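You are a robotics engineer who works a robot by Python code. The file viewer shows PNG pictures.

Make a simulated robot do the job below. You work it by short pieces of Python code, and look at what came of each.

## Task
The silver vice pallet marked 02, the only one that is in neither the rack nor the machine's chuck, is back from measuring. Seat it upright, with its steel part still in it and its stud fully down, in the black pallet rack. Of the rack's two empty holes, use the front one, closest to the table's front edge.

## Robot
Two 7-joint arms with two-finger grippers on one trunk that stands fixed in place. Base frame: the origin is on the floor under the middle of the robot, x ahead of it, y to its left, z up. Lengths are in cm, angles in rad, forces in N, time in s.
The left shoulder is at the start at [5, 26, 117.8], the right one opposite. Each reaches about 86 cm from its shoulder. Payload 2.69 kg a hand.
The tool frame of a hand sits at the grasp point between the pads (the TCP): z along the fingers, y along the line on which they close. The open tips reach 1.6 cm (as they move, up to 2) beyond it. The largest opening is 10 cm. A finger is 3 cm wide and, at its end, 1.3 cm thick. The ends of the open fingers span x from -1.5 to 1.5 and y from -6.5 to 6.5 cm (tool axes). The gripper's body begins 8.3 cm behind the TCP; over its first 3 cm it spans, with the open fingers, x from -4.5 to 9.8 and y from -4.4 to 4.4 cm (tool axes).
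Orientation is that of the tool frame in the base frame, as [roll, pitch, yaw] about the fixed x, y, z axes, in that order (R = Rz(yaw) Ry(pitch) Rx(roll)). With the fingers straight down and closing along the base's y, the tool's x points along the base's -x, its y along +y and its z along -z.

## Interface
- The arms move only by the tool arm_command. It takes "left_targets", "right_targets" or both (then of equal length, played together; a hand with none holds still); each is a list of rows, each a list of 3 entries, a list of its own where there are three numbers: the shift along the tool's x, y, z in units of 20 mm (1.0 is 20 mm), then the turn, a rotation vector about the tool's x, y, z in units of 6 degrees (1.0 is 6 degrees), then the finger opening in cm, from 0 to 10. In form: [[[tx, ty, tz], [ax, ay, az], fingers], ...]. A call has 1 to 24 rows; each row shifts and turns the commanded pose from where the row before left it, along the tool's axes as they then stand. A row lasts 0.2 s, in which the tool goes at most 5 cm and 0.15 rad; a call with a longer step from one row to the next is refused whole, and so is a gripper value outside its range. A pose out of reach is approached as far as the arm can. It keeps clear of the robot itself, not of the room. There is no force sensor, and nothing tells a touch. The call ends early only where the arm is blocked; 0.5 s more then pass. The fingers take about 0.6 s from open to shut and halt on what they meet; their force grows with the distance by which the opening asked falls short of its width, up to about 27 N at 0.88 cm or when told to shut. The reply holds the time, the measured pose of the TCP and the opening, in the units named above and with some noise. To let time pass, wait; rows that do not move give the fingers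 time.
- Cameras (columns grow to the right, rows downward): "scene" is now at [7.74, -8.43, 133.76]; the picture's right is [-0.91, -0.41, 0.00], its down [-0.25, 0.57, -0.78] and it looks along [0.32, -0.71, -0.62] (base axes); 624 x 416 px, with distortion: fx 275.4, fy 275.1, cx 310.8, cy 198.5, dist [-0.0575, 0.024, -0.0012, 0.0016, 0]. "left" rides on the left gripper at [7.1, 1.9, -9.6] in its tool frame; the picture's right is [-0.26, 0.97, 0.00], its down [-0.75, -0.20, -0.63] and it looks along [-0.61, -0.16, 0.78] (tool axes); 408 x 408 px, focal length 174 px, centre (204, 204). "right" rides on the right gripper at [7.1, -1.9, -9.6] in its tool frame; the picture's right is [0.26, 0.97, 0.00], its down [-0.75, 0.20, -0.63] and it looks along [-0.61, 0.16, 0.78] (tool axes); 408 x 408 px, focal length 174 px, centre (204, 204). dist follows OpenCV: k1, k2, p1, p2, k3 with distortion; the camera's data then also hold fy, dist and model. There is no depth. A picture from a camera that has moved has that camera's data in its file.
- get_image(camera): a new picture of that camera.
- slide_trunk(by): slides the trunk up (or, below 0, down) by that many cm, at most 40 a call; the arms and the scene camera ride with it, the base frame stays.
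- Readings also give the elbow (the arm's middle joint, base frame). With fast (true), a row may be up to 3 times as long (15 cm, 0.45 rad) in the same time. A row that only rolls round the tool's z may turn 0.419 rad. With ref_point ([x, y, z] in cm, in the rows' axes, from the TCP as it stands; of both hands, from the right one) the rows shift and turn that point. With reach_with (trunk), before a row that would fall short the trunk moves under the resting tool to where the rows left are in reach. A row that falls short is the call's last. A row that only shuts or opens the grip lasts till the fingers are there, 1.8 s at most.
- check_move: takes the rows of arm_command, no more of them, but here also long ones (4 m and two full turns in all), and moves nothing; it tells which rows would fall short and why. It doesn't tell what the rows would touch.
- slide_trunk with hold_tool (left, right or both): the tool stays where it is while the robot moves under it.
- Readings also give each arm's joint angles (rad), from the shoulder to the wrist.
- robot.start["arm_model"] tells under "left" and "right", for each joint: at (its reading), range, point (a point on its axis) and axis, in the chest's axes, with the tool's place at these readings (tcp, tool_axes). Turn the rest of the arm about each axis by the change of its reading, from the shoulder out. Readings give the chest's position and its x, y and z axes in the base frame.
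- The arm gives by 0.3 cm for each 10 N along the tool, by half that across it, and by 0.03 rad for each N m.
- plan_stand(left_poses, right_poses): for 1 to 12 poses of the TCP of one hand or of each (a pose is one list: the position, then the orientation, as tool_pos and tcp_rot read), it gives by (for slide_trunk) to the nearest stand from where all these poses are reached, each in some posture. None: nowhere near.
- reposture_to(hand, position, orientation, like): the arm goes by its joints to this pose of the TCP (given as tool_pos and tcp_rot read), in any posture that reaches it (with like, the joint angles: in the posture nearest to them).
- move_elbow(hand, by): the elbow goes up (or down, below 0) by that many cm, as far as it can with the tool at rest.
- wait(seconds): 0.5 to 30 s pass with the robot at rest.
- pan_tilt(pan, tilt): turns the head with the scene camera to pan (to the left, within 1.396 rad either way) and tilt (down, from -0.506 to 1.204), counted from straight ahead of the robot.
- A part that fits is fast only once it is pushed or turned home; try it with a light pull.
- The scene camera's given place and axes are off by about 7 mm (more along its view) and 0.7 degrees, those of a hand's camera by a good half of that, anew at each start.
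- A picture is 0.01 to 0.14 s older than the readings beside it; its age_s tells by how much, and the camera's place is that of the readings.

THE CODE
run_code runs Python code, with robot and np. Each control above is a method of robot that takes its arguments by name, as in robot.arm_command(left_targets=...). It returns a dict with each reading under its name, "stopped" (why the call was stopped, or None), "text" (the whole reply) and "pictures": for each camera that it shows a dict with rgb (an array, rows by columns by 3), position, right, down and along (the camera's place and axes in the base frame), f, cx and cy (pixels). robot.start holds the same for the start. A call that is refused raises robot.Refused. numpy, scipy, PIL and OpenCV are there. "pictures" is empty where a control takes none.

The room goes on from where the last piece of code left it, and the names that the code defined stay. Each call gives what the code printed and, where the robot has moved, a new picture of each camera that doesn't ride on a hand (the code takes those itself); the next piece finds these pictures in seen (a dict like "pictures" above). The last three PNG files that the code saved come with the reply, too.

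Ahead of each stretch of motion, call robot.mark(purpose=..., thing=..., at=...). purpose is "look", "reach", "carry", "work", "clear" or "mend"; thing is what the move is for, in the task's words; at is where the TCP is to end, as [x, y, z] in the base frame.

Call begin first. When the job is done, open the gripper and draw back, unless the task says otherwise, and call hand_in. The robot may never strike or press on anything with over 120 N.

Request:
begin()

```text
The code runs in /workdir/runs/start0.
t: 0.0
left_tool_pos: [44.49, -1.05, 112.67]
left_tcp_rot: [3.141, -0.001, -3.141]
left_opening: 9.98
left_joint angles: [1.854, 0.164, -1.463, 1.503, -1.3, 1.738, -1.766]
left_elbow: [36.53, 29.2, 127.18]
right_tool_pos: [29.79, -41.86, 112.73]
right_tcp_rot: [3.141, 0.0, -3.141]
right_opening: 9.98
right_joint angles: [0.84, 1.571, -0.286, 2.197, -1.223, 2.011, -2.436]
right_elbow: [6.61, -59.27, 118.92]
trunk travel left (down, up): [-23.6, 8.6]
chest position: [-0.02, 0.08, 117.9]
chest axes: [[1.0, 0.0, 0.0], [0.0, 1.0, 0.0], [0.0, 0.0, 1.0]]
head pan, tilt: [-1.154, 0.674]
at 0 s; pictures: scene
```

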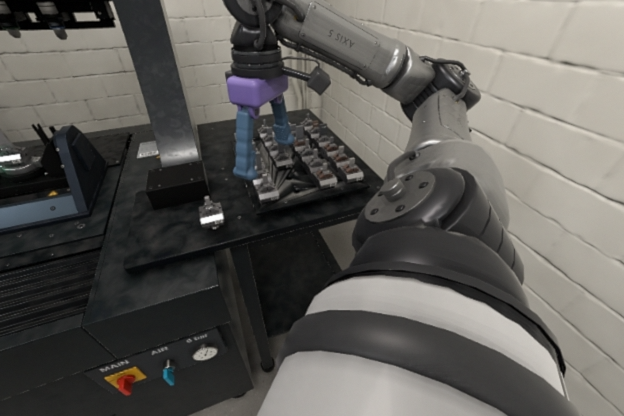

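```python
from PIL import Image
import json
print(robot.start.keys())
for k,v in robot.start.items():
    if k not in ('pictures',): print(k, v)
def save(p,name,scale=2,crop=None):
    im=Image.fromarray(p['rgb'].astype(np.uint8))
    if crop: im=im.crop(crop)
    im=im.resize((int(im.width*scale),int(im.height*scale)),Image.LANCZOS)
    im.save(name)
P={}
for c in ['scene','left','right']:
    r=robot.get_image(camera=c)
    P[c]=r['pictures'][c]
    print(c,{k:v for k,v in P[c].items() if k!='rgb'})
save(P['scene'],'s.png',4,(130,90,400,270))
save(P['left'],'l.png',2)
save(P['right'],'r.png',2.5)
```

```text
dict_keys(['stopped', 'text', 't', 'left_tool_pos', 'left_tcp_rot', 'left_opening', 'left_joint angles', 'left_elbow', 'right_tool_pos', 'right_tcp_rot', 'right_opening', 'right_joint angles', 'right_elbow', 'trunk travel left (down, up)', 'chest position', 'chest axes', 'head pan, tilt', 'pictures', 'arm_model'])
stopped None
text t: 0.0
left_tool_pos: [44.49, -1.05, 112.67]
left_tcp_rot: [3.141, -0.001, -3.141]
left_opening: 9.98
left_joint angles: [1.854, 0.164, -1.463, 1.503, -1.3, 1.738, -1.766]
left_elbow: [36.53, 29.2, 127.18]
right_tool_pos: [29.79, -41.86, 112.73]
right_tcp_rot: [3.141, 0.0, -3.141]
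right_opening: 9.98
right_joint angles: [0.84, 1.571, -0.286, 2.197, -1.223, 2.011, -2.436]
right_elbow: [6.61, -59.27, 118.92]
trunk travel left (down, up): [-23.6, 8.6]
chest position: [-0.02, 0.08, 117.9]
chest axes: [[1.0, 0.0, 0.0], [0.0, 1.0, 0.0], [0.0, 0.0, 1.0]]
head pan, tilt: [-1.154, 0.674]
t 0.0
left_tool_pos [44.49, -1.05, 112.67]
left_tcp_rot [3.141, -0.001, -3.141]
left_opening 9.98
left_joint angles [1.854, 0.164, -1.463, 1.503, -1.3, 1.738, -1.766]
left_elbow [36.53, 29.2, 127.18]
right_tool_pos [29.79, -41.86, 112.73]
right_tcp_rot [3.141, 0.0, -3.141]
right_opening 9.98
right_joint angles [0.84, 1.571, -0.286, 2.197, -1.223, 2.011, -2.436]
right_elbow [6.61, -59.27, 118.92]
trunk travel left (down, up) [-23.6, 8.6]
chest position [-0.02, 0.08, 117.9]
chest axes [[1.0, 0.0, 0.0], [0.0, 1.0, 0.0], [0.0, 0.0, 1.0]]
head pan, tilt [-1.154, 0.674]
arm_model {'left': {'at': [1.85284, 0.16406, -1.46259, 1.50186, -1.29992, 1.73922, -1.76558], 'range': [[-1.15192, 2.96706], [-0.40143, 2.56563], [-2.56563, 2.56563], [0.03491, 2.51327], [-2.86234, 2.86234], [-2.00713, 2.00713], [-3.00197, 3.00197]], 'point': [[5.0, 19.14, 0.0], [5.0, 26.0, 0.0], [14.38, 27.62, 2.72], [36.52, 29.43, 9.36], [40.35, 19.99, 11.6], [44.5, -1.06, 15.25], [44.5, -1.06, 9.75]], 'axis': [[0.0, -1.0, 0.0], [-0.2784, 0.0, 0.9605], [-0.9476, -0.1634, -0.2746], [0.2937, -0.1066, -0.9499], [-0.1908, 0.9672, -0.1676], [0.9811, 0.1935, -0.0001], [0.0001, 0.0, 1.0]], 'slides': [False, False, False, False, False, False, False], 'tcp': [44.5, -1.06, -5.25], 'tool_axes': [[-1.0, 0.0, 0.0001], [0.0, 1.0, 0.0], [-0.0001, 0.0, -1.0]]}, 'right': {'at': [0.84038, 1.57132, -0.28658, 2.19719, -1.2233, 2.00992, -2.43665], 'range': [[-1.15192, 2.96706], [-0.40143, 2.56563], [-2.56563, 2.56563], [0.03491, 2.51327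], [-2.86234, 2.86234], [-2.00713, 2.00713], [-3.00197, 3.00197]], 'point': [[5.0, -19.14, 0.0], [5.0, -26.0, 0.0], [5.0, -35.9, 0.0], [6.69, -59.0, 1.06], [14.74, -54.62, 6.04], [29.74, -41.86, 15.31], [29.75, -41.86, 9.81]], 'axis': [[0.0, -1.0, 0.0], [-0.6672, 0.0, -0.7449], [-0.0004, -1.0, 0.0003], [-0.5259, 0.0005, 0.8506], [0.6893, 0.5862, 0.4258], [-0.6477, 0.7619, -0.0004], [0.0008, 0.0001, -1.0]], 'slides': [False, False, False, False, False, False, False], 'tcp': [29.76, -41.86, -5.19], 'tool_axes': [[-1.0, 0.0004, -0.0008], [0.0004, 1.0, 0.0001], [0.0008, 0.0001, -1.0]]}}
scene {'position': array([  7.74,  -8.43, 133.76]), 'right': array([-0.9141, -0.4054,  0.    ]), 'down': array([-0.2531,  0.5707, -0.7812]), 'along': array([ 0.3167, -0.7141, -0.6243]), 'f': 275.4, 'cx': 310.8, 'cy': 198.5, 'fy': 275.1, 'dist': array([-0.0575,  0.024 , -0.0012,  0.0016,  0.    ]), 'model': 'radial', 'age_s': 0.041}
left {'position': array([ 37.53,   0.97, 122.19]), 'right': array([0.2583, 0.9661, 0.0011]), 'down': array([ 0.7501, -0.2013,  0.6299]), 'along': array([ 0.6087, -0.1619, -0.7767]), 'f': 174.5, 'cx': 204.0, 'cy': 204.0, 'age_s': 0.021}
right {'position': array([ 22.62, -43.99, 122.17]), 'right': array([-2.576e-01,  9.663e-01, -5.000e-04]), 'down': array([0.75  , 0.2003, 0.6304]), 'along': array([ 0.6092,  0.162 , -0.7763]), 'f': 174.5, 'cx': 204.0, 'cy': 204.0, 'age_s': 0.023}
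at 0 s; pictures: s.png, l.png, r.png
```

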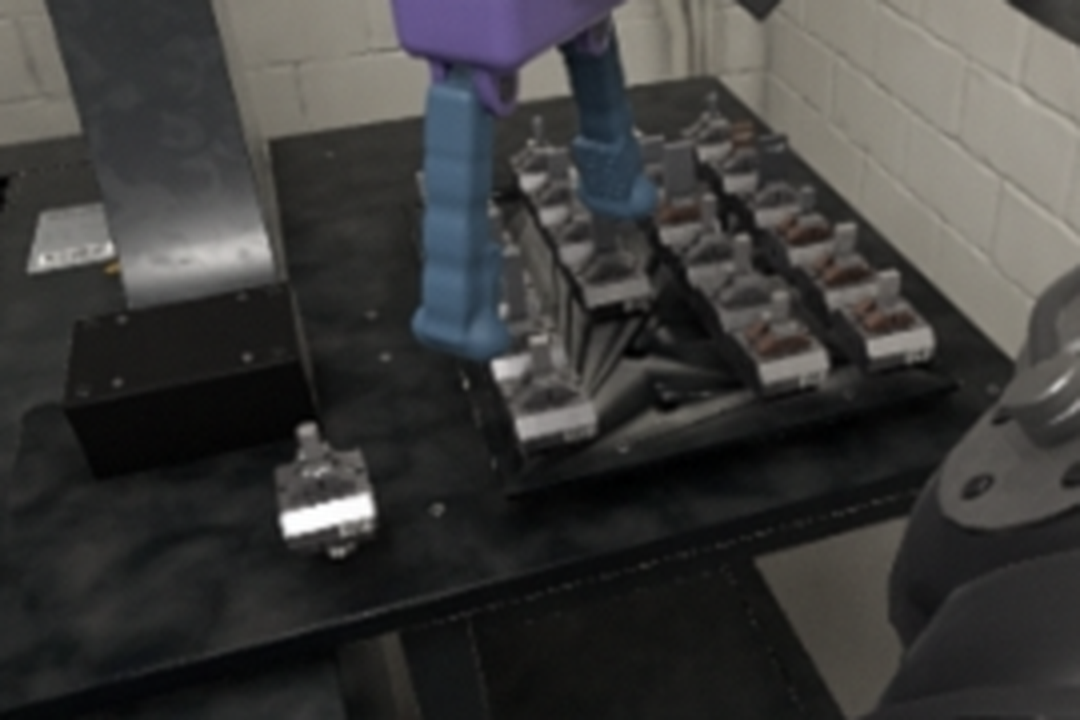

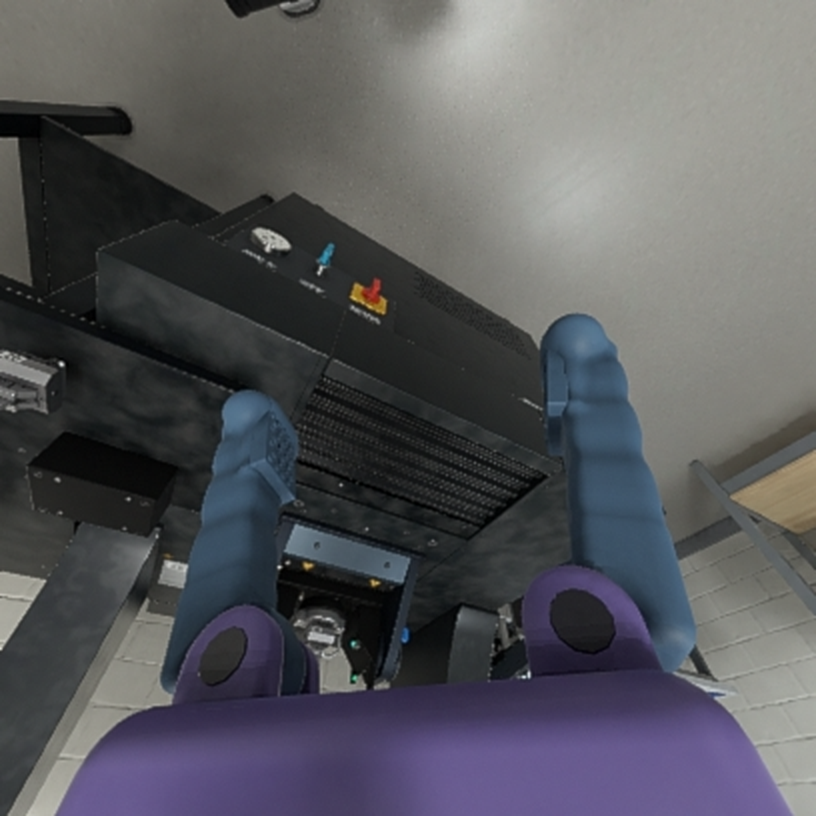

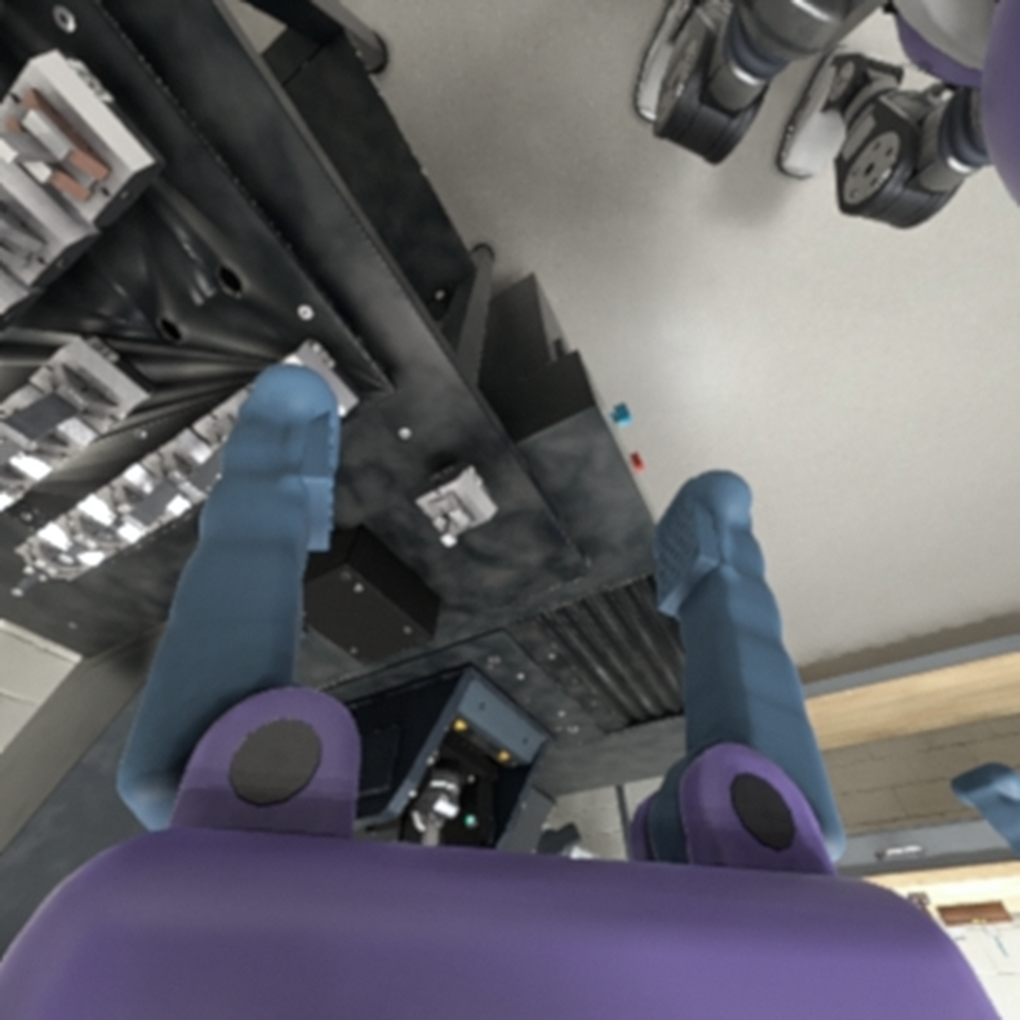

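```python
import cv2
from scipy.spatial.transform import Rotation as Rot
def grab(c,n=6):
    ims=[];ps=[]
    for i in range(n):
        r=robot.get_image(camera=c); p=r['pictures'][c]; ims.append(p['rgb'].astype(float)); ps.append(p)
    q=dict(ps[-1]); q['rgb']=np.mean(ims,0)
    for k in ['position','right','down','along']: q[k]=np.mean([p[k] for p in ps],0)
    return q
def zoom(p,name,box,scale,gamma=1.0,grid=10,marks=None):
    x0,y0,x1,y1=box
    a=np.clip(p['rgb'],0,255)/255.
    a=(a**gamma*255).astype(np.uint8)
    M=np.array([[scale,0,(-x0+0.5)*scale-0.5],[0,scale,(-y0+0.5)*scale-0.5]],float)
    b=cv2.warpAffine(a,M,(int((x1-x0)*scale),int((y1-y0)*scale)),flags=cv2.INTER_CUBIC)
    if grid:
        for x in range((x0+grid-1)//grid*grid,x1,grid):
            X=int((x-x0+0.5)*scale); cv2.line(b,(X,0),(X,8),(255,255,0),1); cv2.putText(b,str(x),(X-12,20),0,0.38,(255,255,0),1)
        for y in range((y0+grid-1)//grid*grid,y1,grid):
            Y=int((y-y0+0.5)*scale); cv2.line(b,(0,Y),(8,Y),(255,255,0),1); cv2.putText(b,str(y),(10,Y+4),0,0.38,(255,255,0),1)
    if marks is not None:
        for m in marks:
            cv2.circle(b,(int((m[0]-x0+0.5)*scale),int((m[1]-y0+0.5)*scale)),3,(255,0,0),-1)
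    Image.fromarray(b).save(name)
def ray(p,u,v):
    fy=p.get('fy',p['f'])
    if 'dist' in p:
        K=np.array([[p['f'],0,p['cx']],[0,fy,p['cy']],[0,0,1]])
        x,y=cv2.undistortPoints(np.array([[[u,v]]],float),K,np.array(p['dist'],float))[0,0]
    else: x,y=(u-p['cx'])/p['f'],(v-p['cy'])/fy
    d=x*p['right']+y*p['down']+p['along']
    return np.array(p['position'],float),d/np.linalg.norm(d)
def proj(p,X):
    X=np.atleast_2d(np.array(X,float))-p['position']
    c=np.stack([X@p['right'],X@p['down'],X@p['along']],1)
    fy=p.get('fy',p['f'])
    K=np.array([[p['f'],0,p['cx']],[0,fy,p['cy']],[0,0,1]])
    return cv2.projectPoints(c,np.zeros(3),np.zeros(3),K,np.array(p.get('dist',np.zeros(5)),float))[0][:,0]
def onz(p,u,v,z):
    o,d=ray(p,u,v); return o+d*(z-o[2])/d[2]
def tri(*obs):
    A=np.zeros((3,3));b=np.zeros(3);rs=[]
    for p,u,v in obs:
        o,d=ray(p,u,v);M=np.eye(3)-np.outer(d,d);A+=M;b+=M@o;rs.append((o,M))
    X=np.linalg.solve(A,b)
    return X.round(2),[round(float(np.linalg.norm(M@(X-o))),2) for o,M in rs]
S0=grab('scene',10);R0=grab('right',10);L0=grab('left',10)
zoom(S0,'s.png',(185,185,245,240),16,0.8)
zoom(R0,'r.png',(155,160,215,230),14,0.8)
zoom(L0,'l.png',(0,160,60,220),14,0.8)
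```

```text
at 0 s; pictures: s.png, r.png, l.png
```

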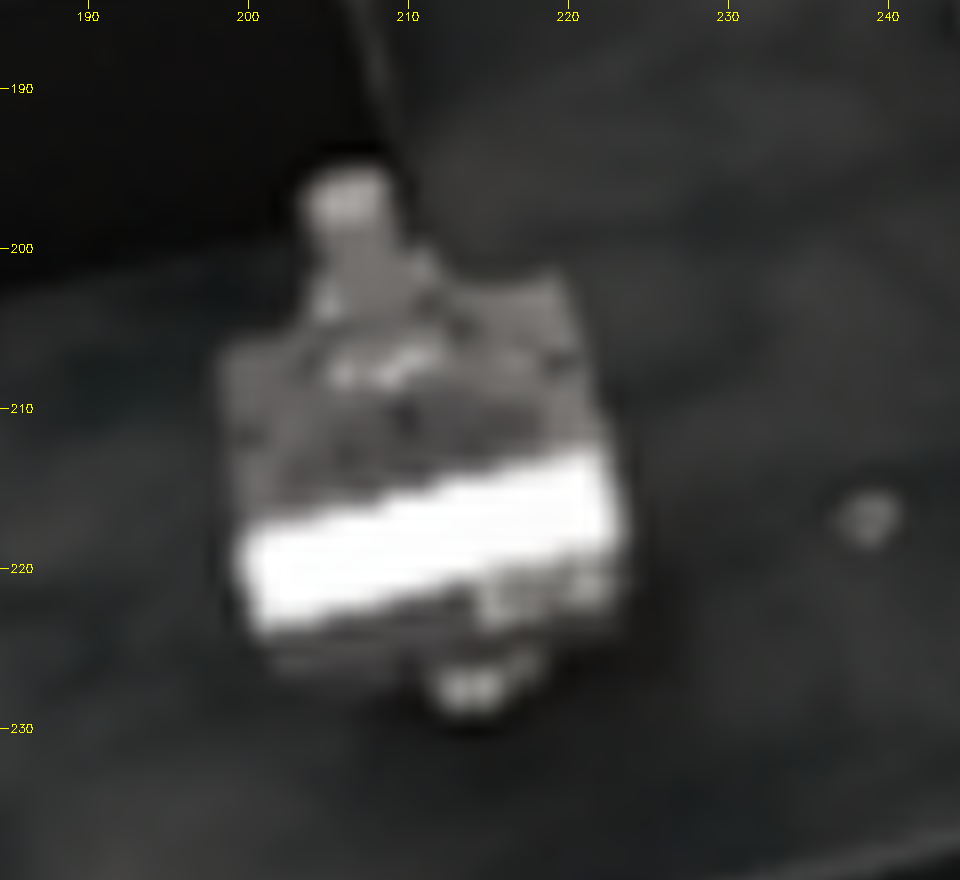

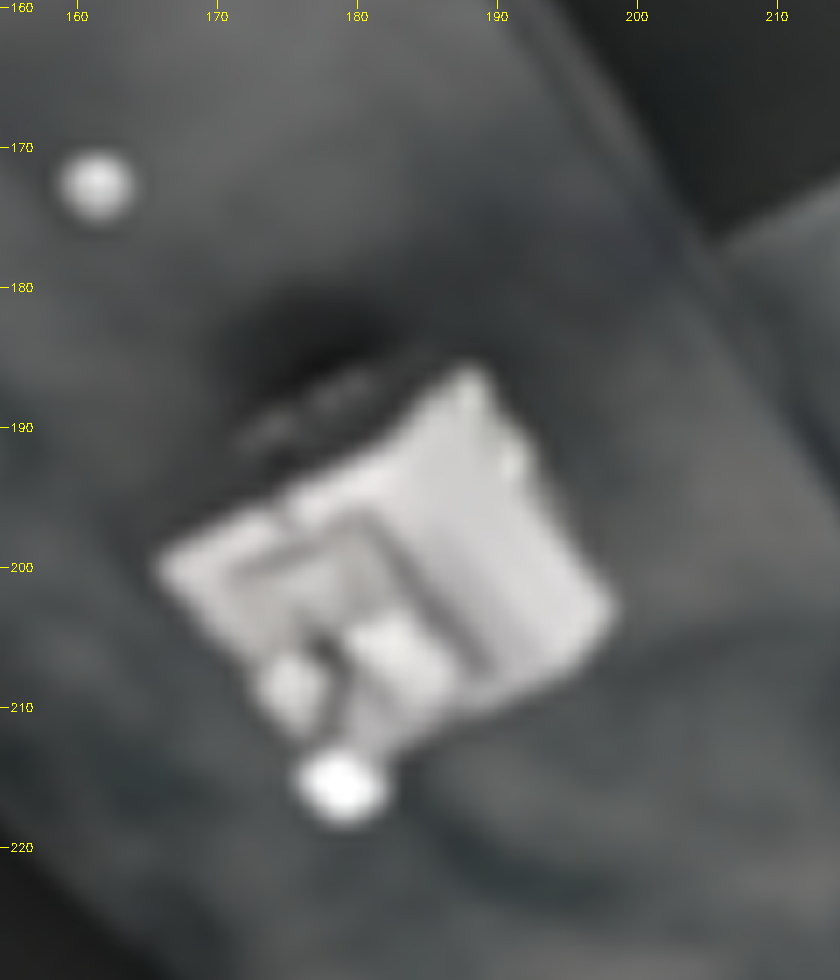

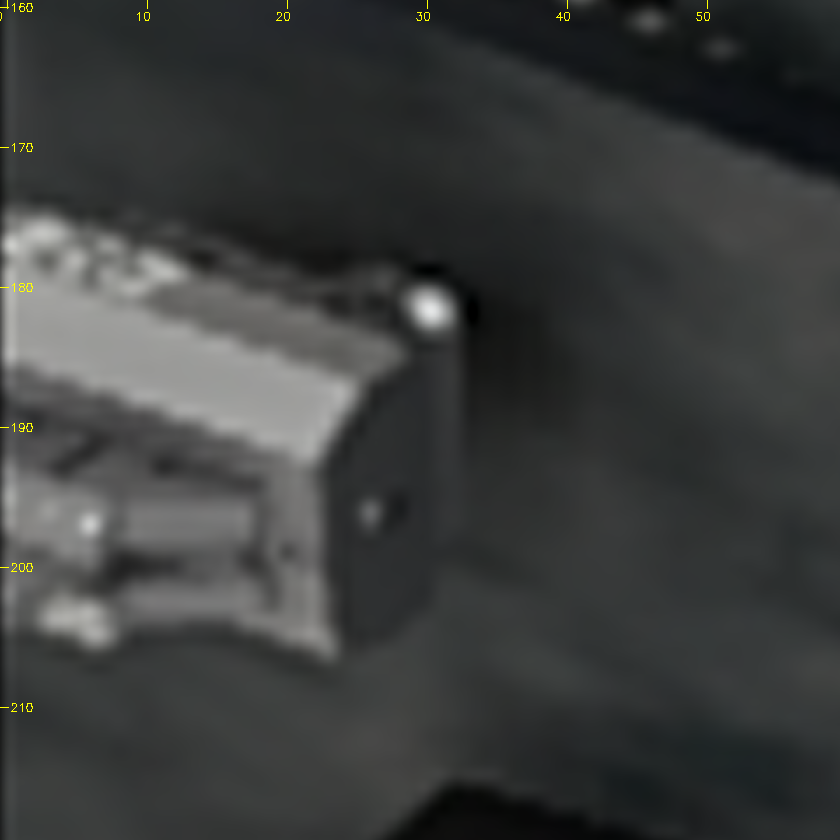

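```python
zoom(S0,'s.png',(235,105,385,225),8,0.6)
zoom(R0,'r.png',(0,0,180,250),5,0.6)
```

```text
at 0 s; pictures: s.png, r.png
```

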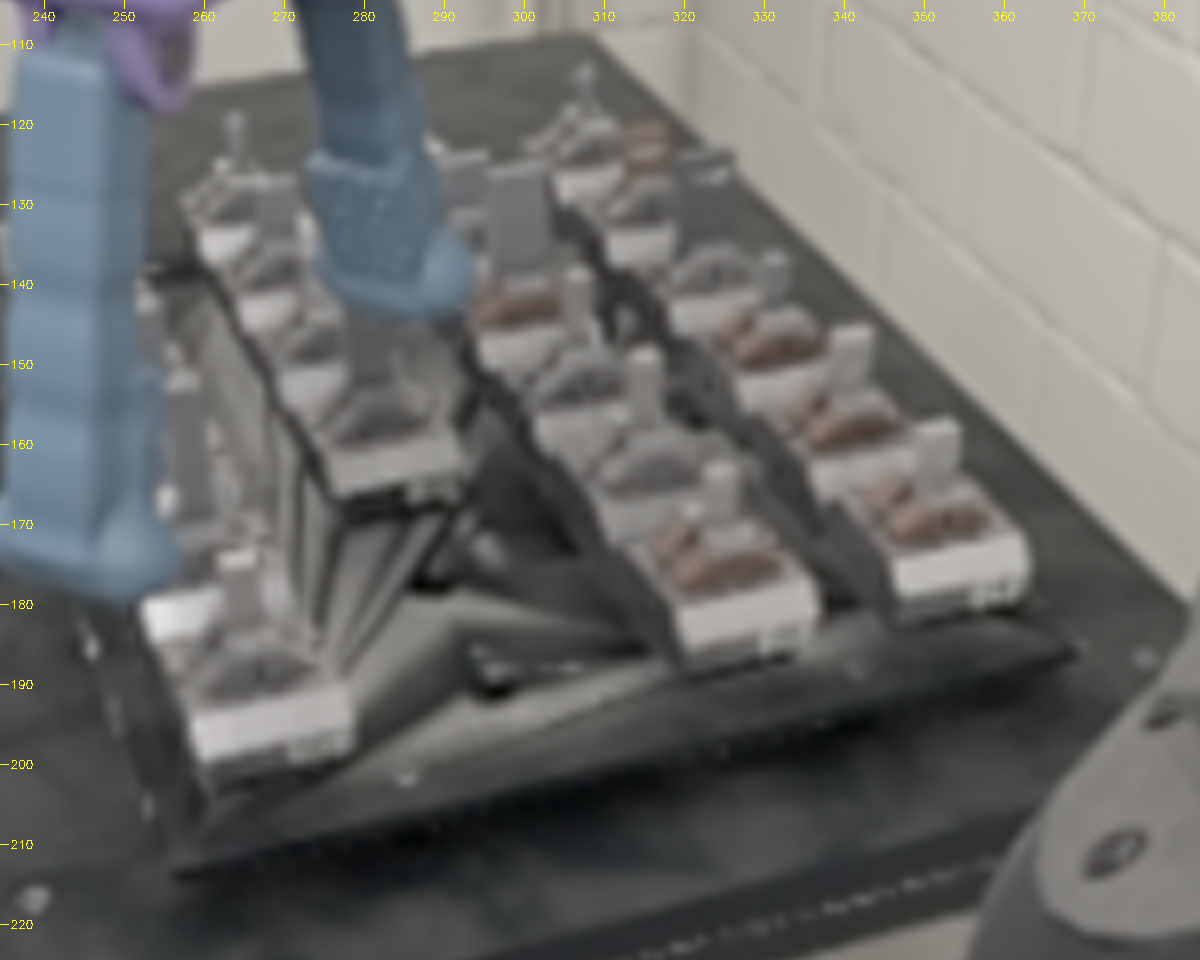

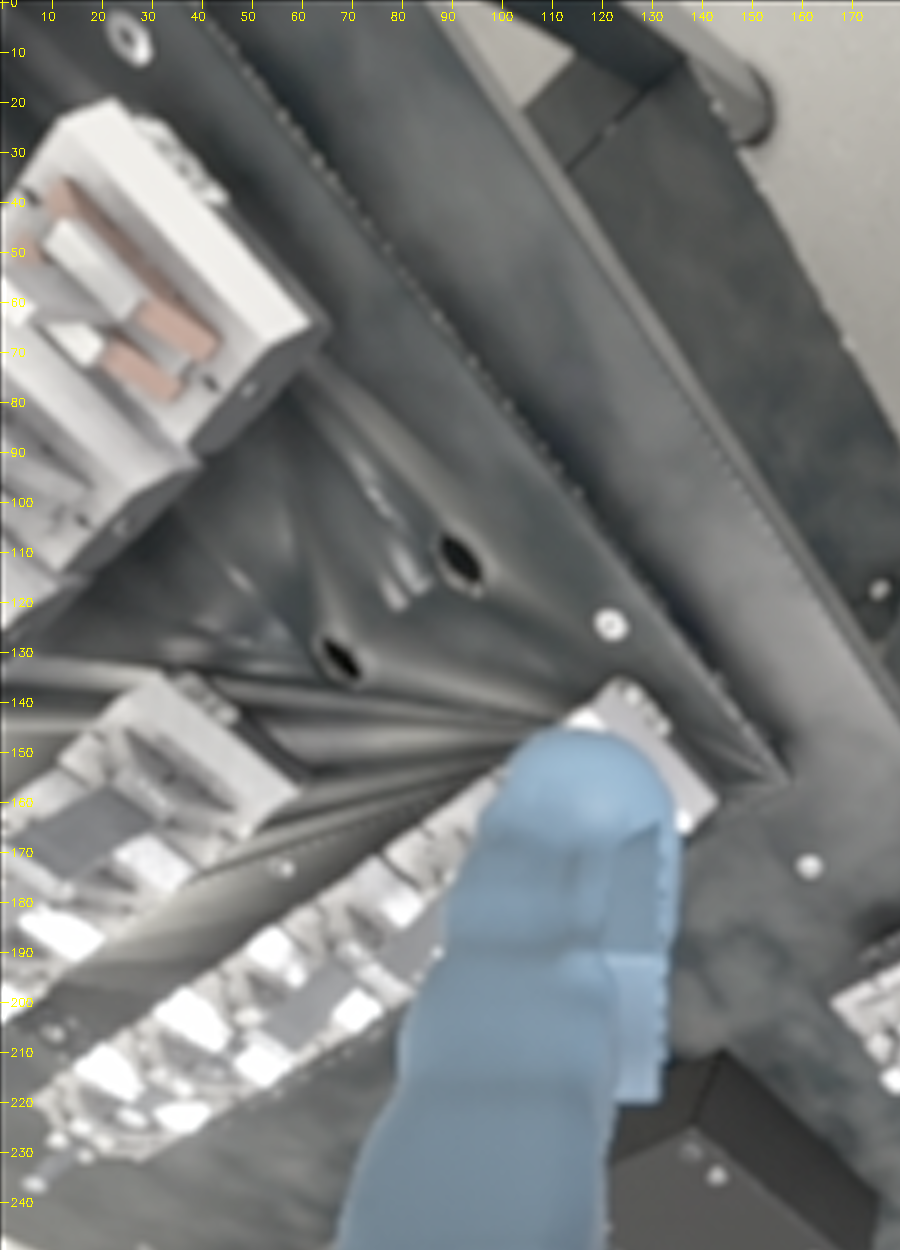

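```python
pts={'tscrew':((238.8,216.8),(161.5,172.8)),'rscrew':((285.3,201.8),(121.8,124.4)),'rcorner':((256,214),(157.5,156.5)),
'hole1':((296,190),(91.8,111.5)),'hole2':((288,177),(68,131.5)),'parttop':((206,196.5),(179,215.5)),
'p_frontL_low':((201,224),(198.5,203)),'p_frontR_low':((223.5,218.5),(188.3,185.8)),'p_backR':((219.3,201.7),(165.3,200)),
'p_frontL_top':((199.3,217.6),(195,207.5)),'p_frontR_top':((221.7,212.3),(182.5,191.3)),
'rscrew2':((341.5,188),(25.5,8)),
'n_frontL_top':((318,182),(61,65)),
}
for k,(a,b) in pts.items(): print(k,tri((S0,*a),(R0,*b)))
print(tri((S0,199.3,217.6),(R0,195,207.5),(L0,22,192.7)))
print(tri((S0,201,224),(R0,198.5,203),(L0,25,186.7)))
print(tri((S0,238.8,216.8),(R0,161.5,172.8),(L0,30,181.7)))
Image.fromarray((np.clip(S0['rgb']/255,0,1)**0.6*255).astype(np.uint8)).resize((1248,832),Image.LANCZOS).save('s.png')
```

```text
tscrew (array([ 44.98, -48.31,  86.25]), [0.55, 0.55])
rscrew (array([ 35.31, -55.84,  88.96]), [0.57, 0.57])
rcorner (array([ 40.11, -49.24,  88.3 ]), [0.52, 0.52])
hole1 (array([ 34.1 , -59.99,  90.32]), [0.69, 0.69])
hole2 (array([ 38.77, -64.57,  90.22]), [0.8, 0.8])
parttop (array([ 48.09, -42.62,  95.9 ]), [0.44, 0.44])
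p_frontL_low (array([ 47.59, -38.69,  91.1 ]), [0.44, 0.44])
p_frontR_low (array([ 43.48, -41.88,  91.57]), [0.61, 0.61])
p_backR (array([ 48.19, -46.13,  91.76]), [0.47, 0.47])
p_frontL_top (array([ 48.25, -39.32,  92.22]), [0.48, 0.48])
p_frontR_top (array([ 44.64, -42.85,  92.24]), [0.56, 0.56])
rscrew2 (array([ 23.76, -66.21,  90.2 ]), [0.61, 0.61])
n_frontL_top (array([ 28.16, -60.8 ,  94.29]), [0.78, 0.78])
(array([ 47.65, -39.29,  93.12]), [0.6, 0.63, 0.47])
(array([ 46.94, -38.67,  92.13]), [0.64, 0.61, 0.54])
(array([ 47.97, -49.66,  82.85]), [1.25, 1.52, 1.28])
at 0 s; pictures: s.png
```

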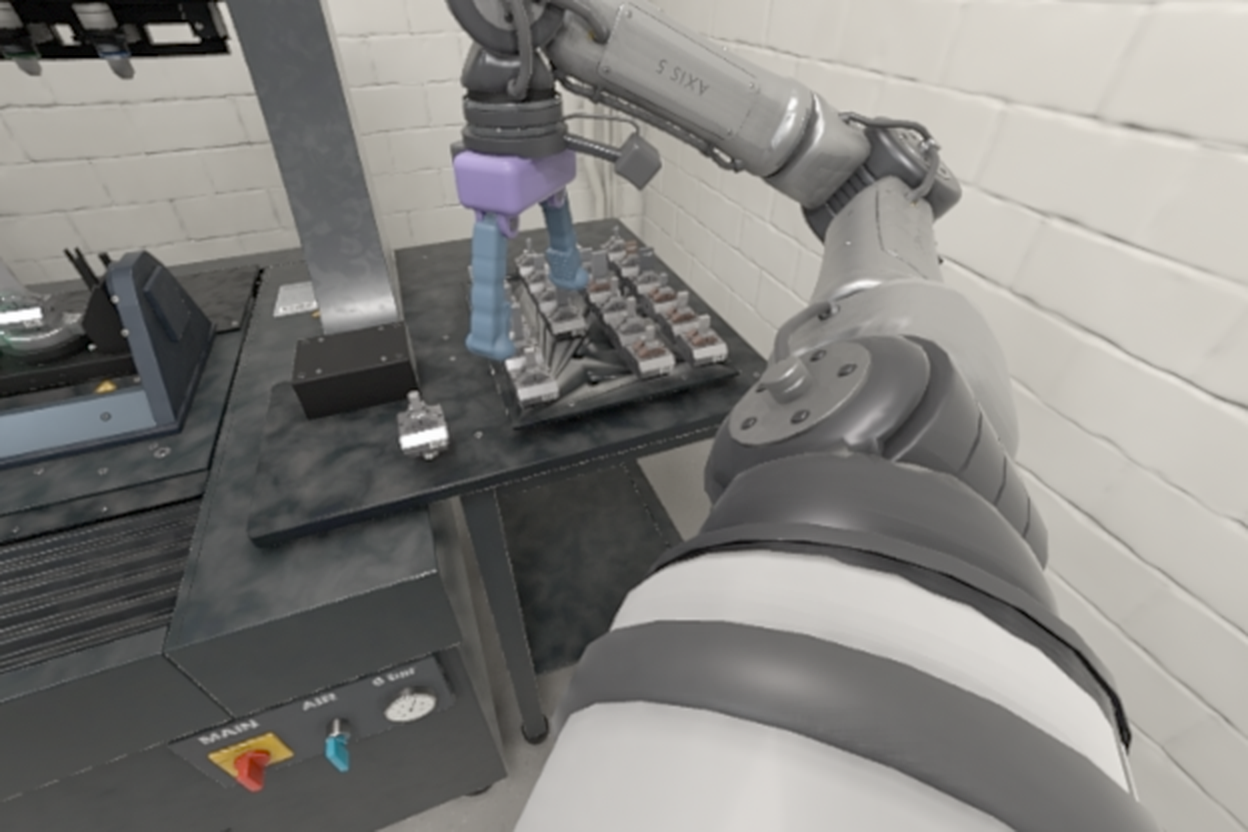

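```python
zoom(R0,'r.png',(100,150,260,310),6,0.6)
zoom(S0,'s.png',(120,140,260,280),7,0.6)
def Rz(a): return Rot.from_euler('z',a).as_matrix()
def Rdown(deg):  # tool y along heading deg
    a=np.radians(deg); y=np.array([np.cos(a),np.sin(a),0]); z=np.array([0,0,-1.]); return np.stack([np.cross(y,z),y,z],1)
def eul(R): return Rot.from_matrix(R).as_euler('xyz')
print(eul(Rdown(43)))
for z in (92.2,):
    a=onz(S0,199.3,217.6,z);b=onz(S0,221.7,212.3,z);print(a,b,np.degrees(np.arctan2(*(a-b)[1::-1])),np.linalg.norm(a-b))
    a=onz(R0,195,207.5,z);b=onz(R0,182.5,191.3,z);c=onz(R0,165.3,200,z);print(a,b,c,np.degrees(np.arctan2(*(a-b)[1::-1])),np.degrees(np.arctan2(*(c-b)[1::-1])),np.linalg.norm(a-b),np.linalg.norm(c-b))
a=onz(R0,157.5,156.5,88.5);b=onz(R0,43,6,88.5);print('rack edge',np.degrees(np.arctan2(*(a-b)[1::-1])))
a=onz(S0,256,214,88.5);b=onz(S0,369,186,88.5);print('rack edge',np.degrees(np.arctan2(*(a-b)[1::-1])))
e=list(eul(Rdown(43)))
print(robot.plan_stand(right_poses=[[47,-42.5,104]+e,[47,-42.5,91]+e,[34,-60,104]+e,[34,-60,92]+e])['text'])
```

```text
[3.14159265 0.         2.32128791]
[ 48.92919224 -39.50476304  92.2       ] [ 45.42065325 -43.05022012  92.2       ] 45.29986287910289 4.987996765319814
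[ 47.64093969 -39.43032594  92.2       ] [ 43.99530514 -42.9559554   92.2       ] [ 47.22622618 -46.14662675  92.2       ] 44.04129267778701 -44.640882419173494 5.07155935753203 4.540840711894959
rack edge 43.88541142873711
rack edge 45.417169550535945
by: 0.0
at 0 s; pictures: scene, r.png, s.png
```

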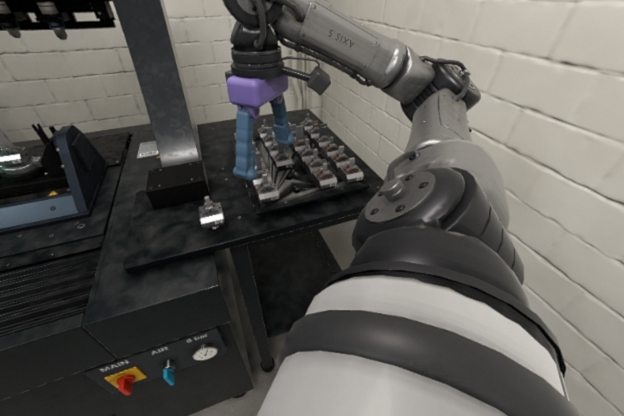

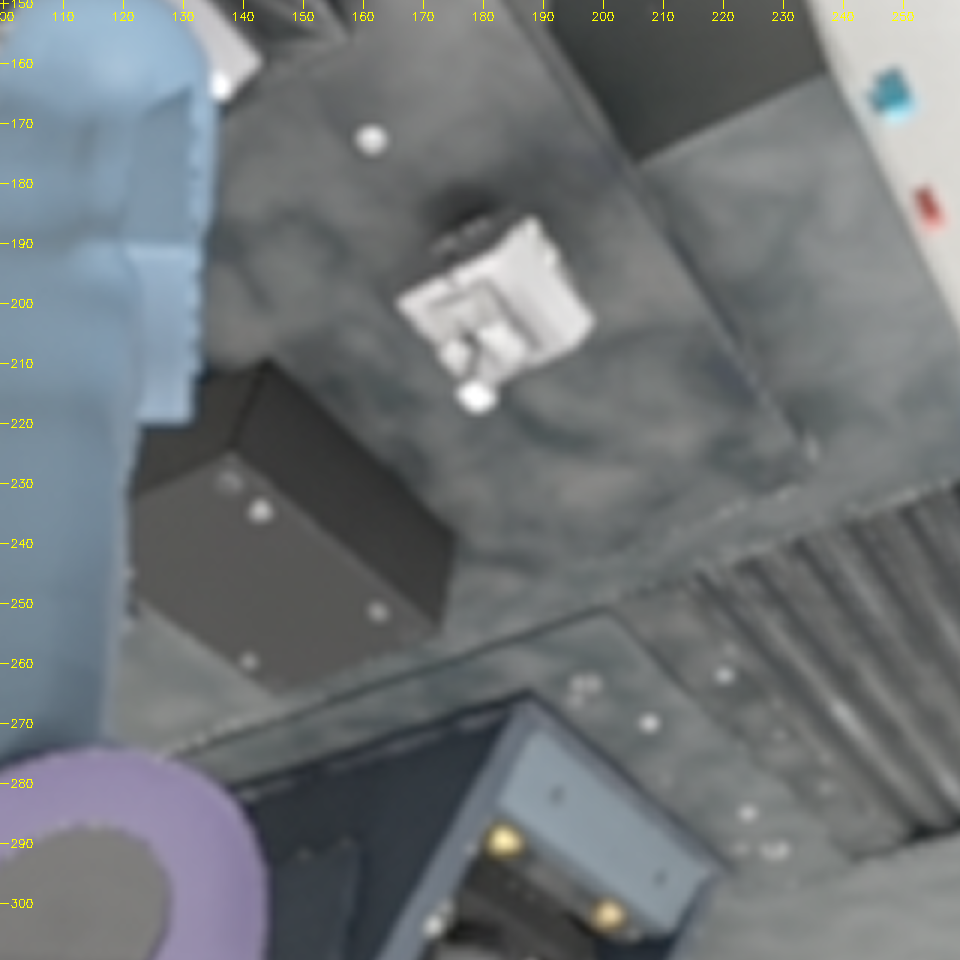

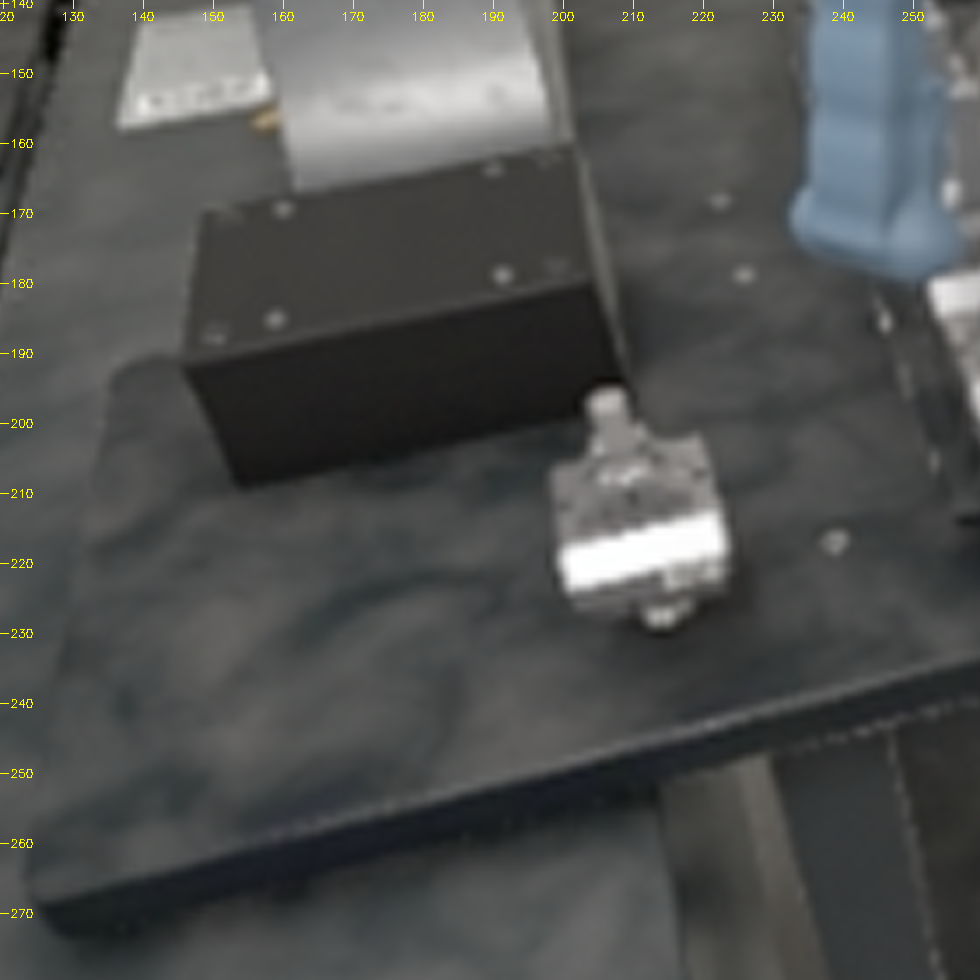

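```python
for k,(a,b) in {'boxscrewR':((191.3,178.7),(143,234.5)),'boxscrewL':((158.9,185.1),(162.5,251.3)),'boxscrewLB':((160,169.3),(141,259.5)),'boxcornerR':((203.5,179),(138,225)),'boxbotL':((154,209),(175.5,239))}.items(): print(k,tri((S0,*a),(R0,*b)))
def pose(r): return np.array(r['right_tool_pos'],float),Rot.from_euler('xyz',r['right_tcp_rot']).as_matrix()
cmd_p=np.array([29.78,-41.86,112.72]); cmd_R=Rdown(90)
def rows_for(path,p0=None,R0_=None):
    p=cmd_p.copy() if p0 is None else p0; R=cmd_R.copy() if R0_ is None else R0_; rows=[]
    for q,Q,g in path:
        t=R.T@(np.array(q)-p)/2; a=Rot.from_matrix(R.T@Q).as_rotvec()/np.radians(6)
        rows.append([[float(x) for x in t],[float(x) for x in a],float(g)]); p=np.array(q,float);R=Q
    return rows
def line(p1,R1,g,n,p0=None,R0_=None,g0=None,ease=True):
    p0=cmd_p if p0 is None else np.array(p0,float); R0_=cmd_R if R0_ is None else R0_
    rv=Rot.from_matrix(R0_.T@R1).as_rotvec(); out=[]
    for i in range(1,n+1):
        s=i/n
        if ease: s=0.5*s+0.5*(0.5-0.5*np.cos(np.pi*s))
        out.append((p0+(np.array(p1)-p0)*s,R0_@Rot.from_rotvec(rv*s).as_matrix(),g if g0 is None else g0+(g-g0)*s))
    return out
def go(path):
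    global cmd_p,cmd_R,last
    r=robot.arm_command(right_targets=rows_for(path)); last=r
    cmd_p=np.array(path[-1][0],float); cmd_R=path[-1][1]
    p,R=pose(r)
    print('stopped',r['stopped'],'t',r['t'],'pos',p,'err',(p-cmd_p).round(2),'roterr',Rot.from_matrix(R@cmd_R.T).as_rotvec().round(4),'open',r['right_opening'],'q',r['right_joint angles'],'elbow',r['right_elbow'],'chest',r['chest position'])
    return r
U=np.array([np.cos(np.radians(44.3)),np.sin(np.radians(44.3)),0]); V=np.array([U[1],-U[0],0])
pre=np.array([46.7,-42.9,103.5])-1.5*V
path=line(pre,Rdown(44.3),10,10)
print(pre)
print(robot.check_move(right_targets=rows_for(path+[(np.array([46.7,-42.9,91.3]),Rdown(44.3),8),(np.array([46.7,-42.9,103]),Rdown(44.3),5),(np.array([33.5,-60,103]),Rdown(44.3),5),(np.array([33.5,-60,92]),Rdown(44.3),5)]))['text'])
```

```text
boxscrewR (array([ 60.95, -50.41,  92.11]), [0.53, 0.53])
boxscrewL (array([ 66.86, -44.67,  92.09]), [0.47, 0.47])
boxscrewLB (array([ 73.02, -50.57,  91.89]), [0.48, 0.48])
boxcornerR (array([ 57.92, -51.81,  91.93]), [0.59, 0.59])
boxbotL (array([ 68.07, -41.47,  85.96]), [0.49, 0.49])
[ 45.65237707 -41.8264609  103.5       ]
every row is in reach
at 0 s; pictures: scene
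```

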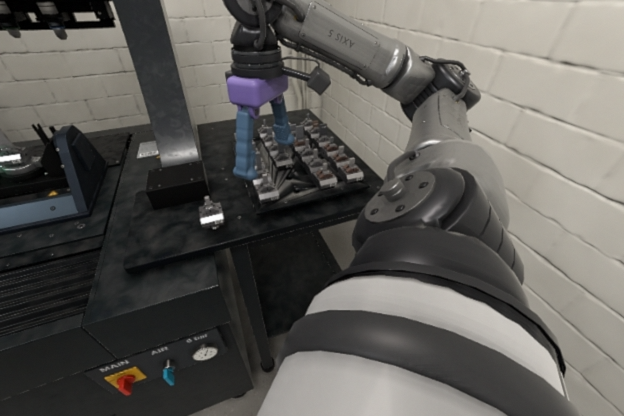

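```python
robot.mark(purpose="reach",thing="silver vice pallet 02",at=[46.7,-42.9,91.5])
r=go(line([41.5,-41.8,106.5],Rdown(44.3),10,8))
R1=grab('right',8);S1=grab('scene',8)
save(R1,'r.png',2.5)
print(proj(R1,[[46.7,-42.9,92.2],[34,-60,90]]))
```

```text
stopped None t 2.1 pos [ 41.51 -42.01 106.51] err [ 0.01 -0.21  0.01] roterr [0.001  0.0047 0.003 ] open 9.98 q [1.213, 1.265, -0.852, 1.904, -1.545, 1.963, -1.74] elbow [16.21, -57.07, 114.93] chest [-0.02, -0.01, 117.65]
[[216.47383837 169.13497139]
 [ 77.65908537 149.281129  ]]
at 2 s; pictures: scene, r.png
```

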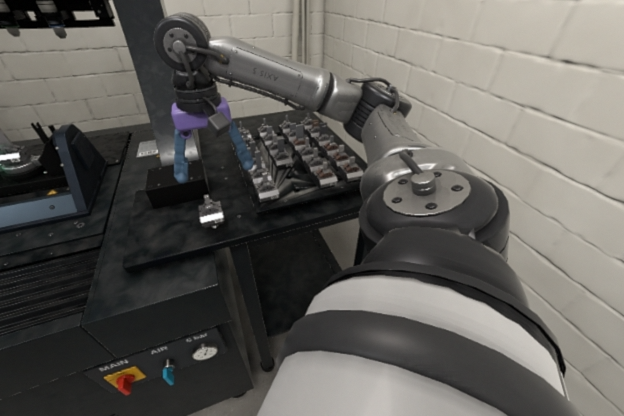

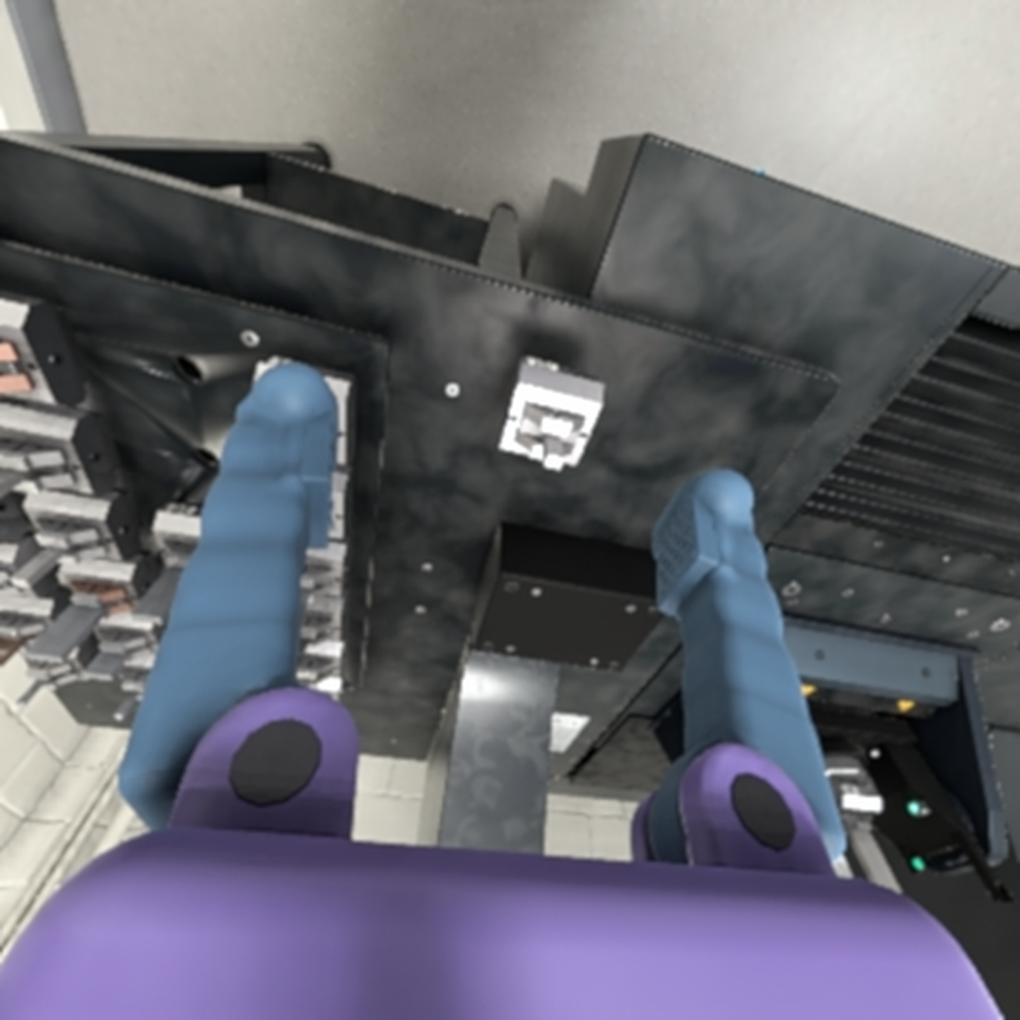

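```python
zoom(R1,'r.png',(170,125,260,200),12,1.0)
zoom(R1,'r2.png',(0,100,170,230),6,0.6)
zoom(S1,'s.png',(235,105,385,225),8,0.6)
```

```text
at 2 s; pictures: r.png, r2.png, s.png
```

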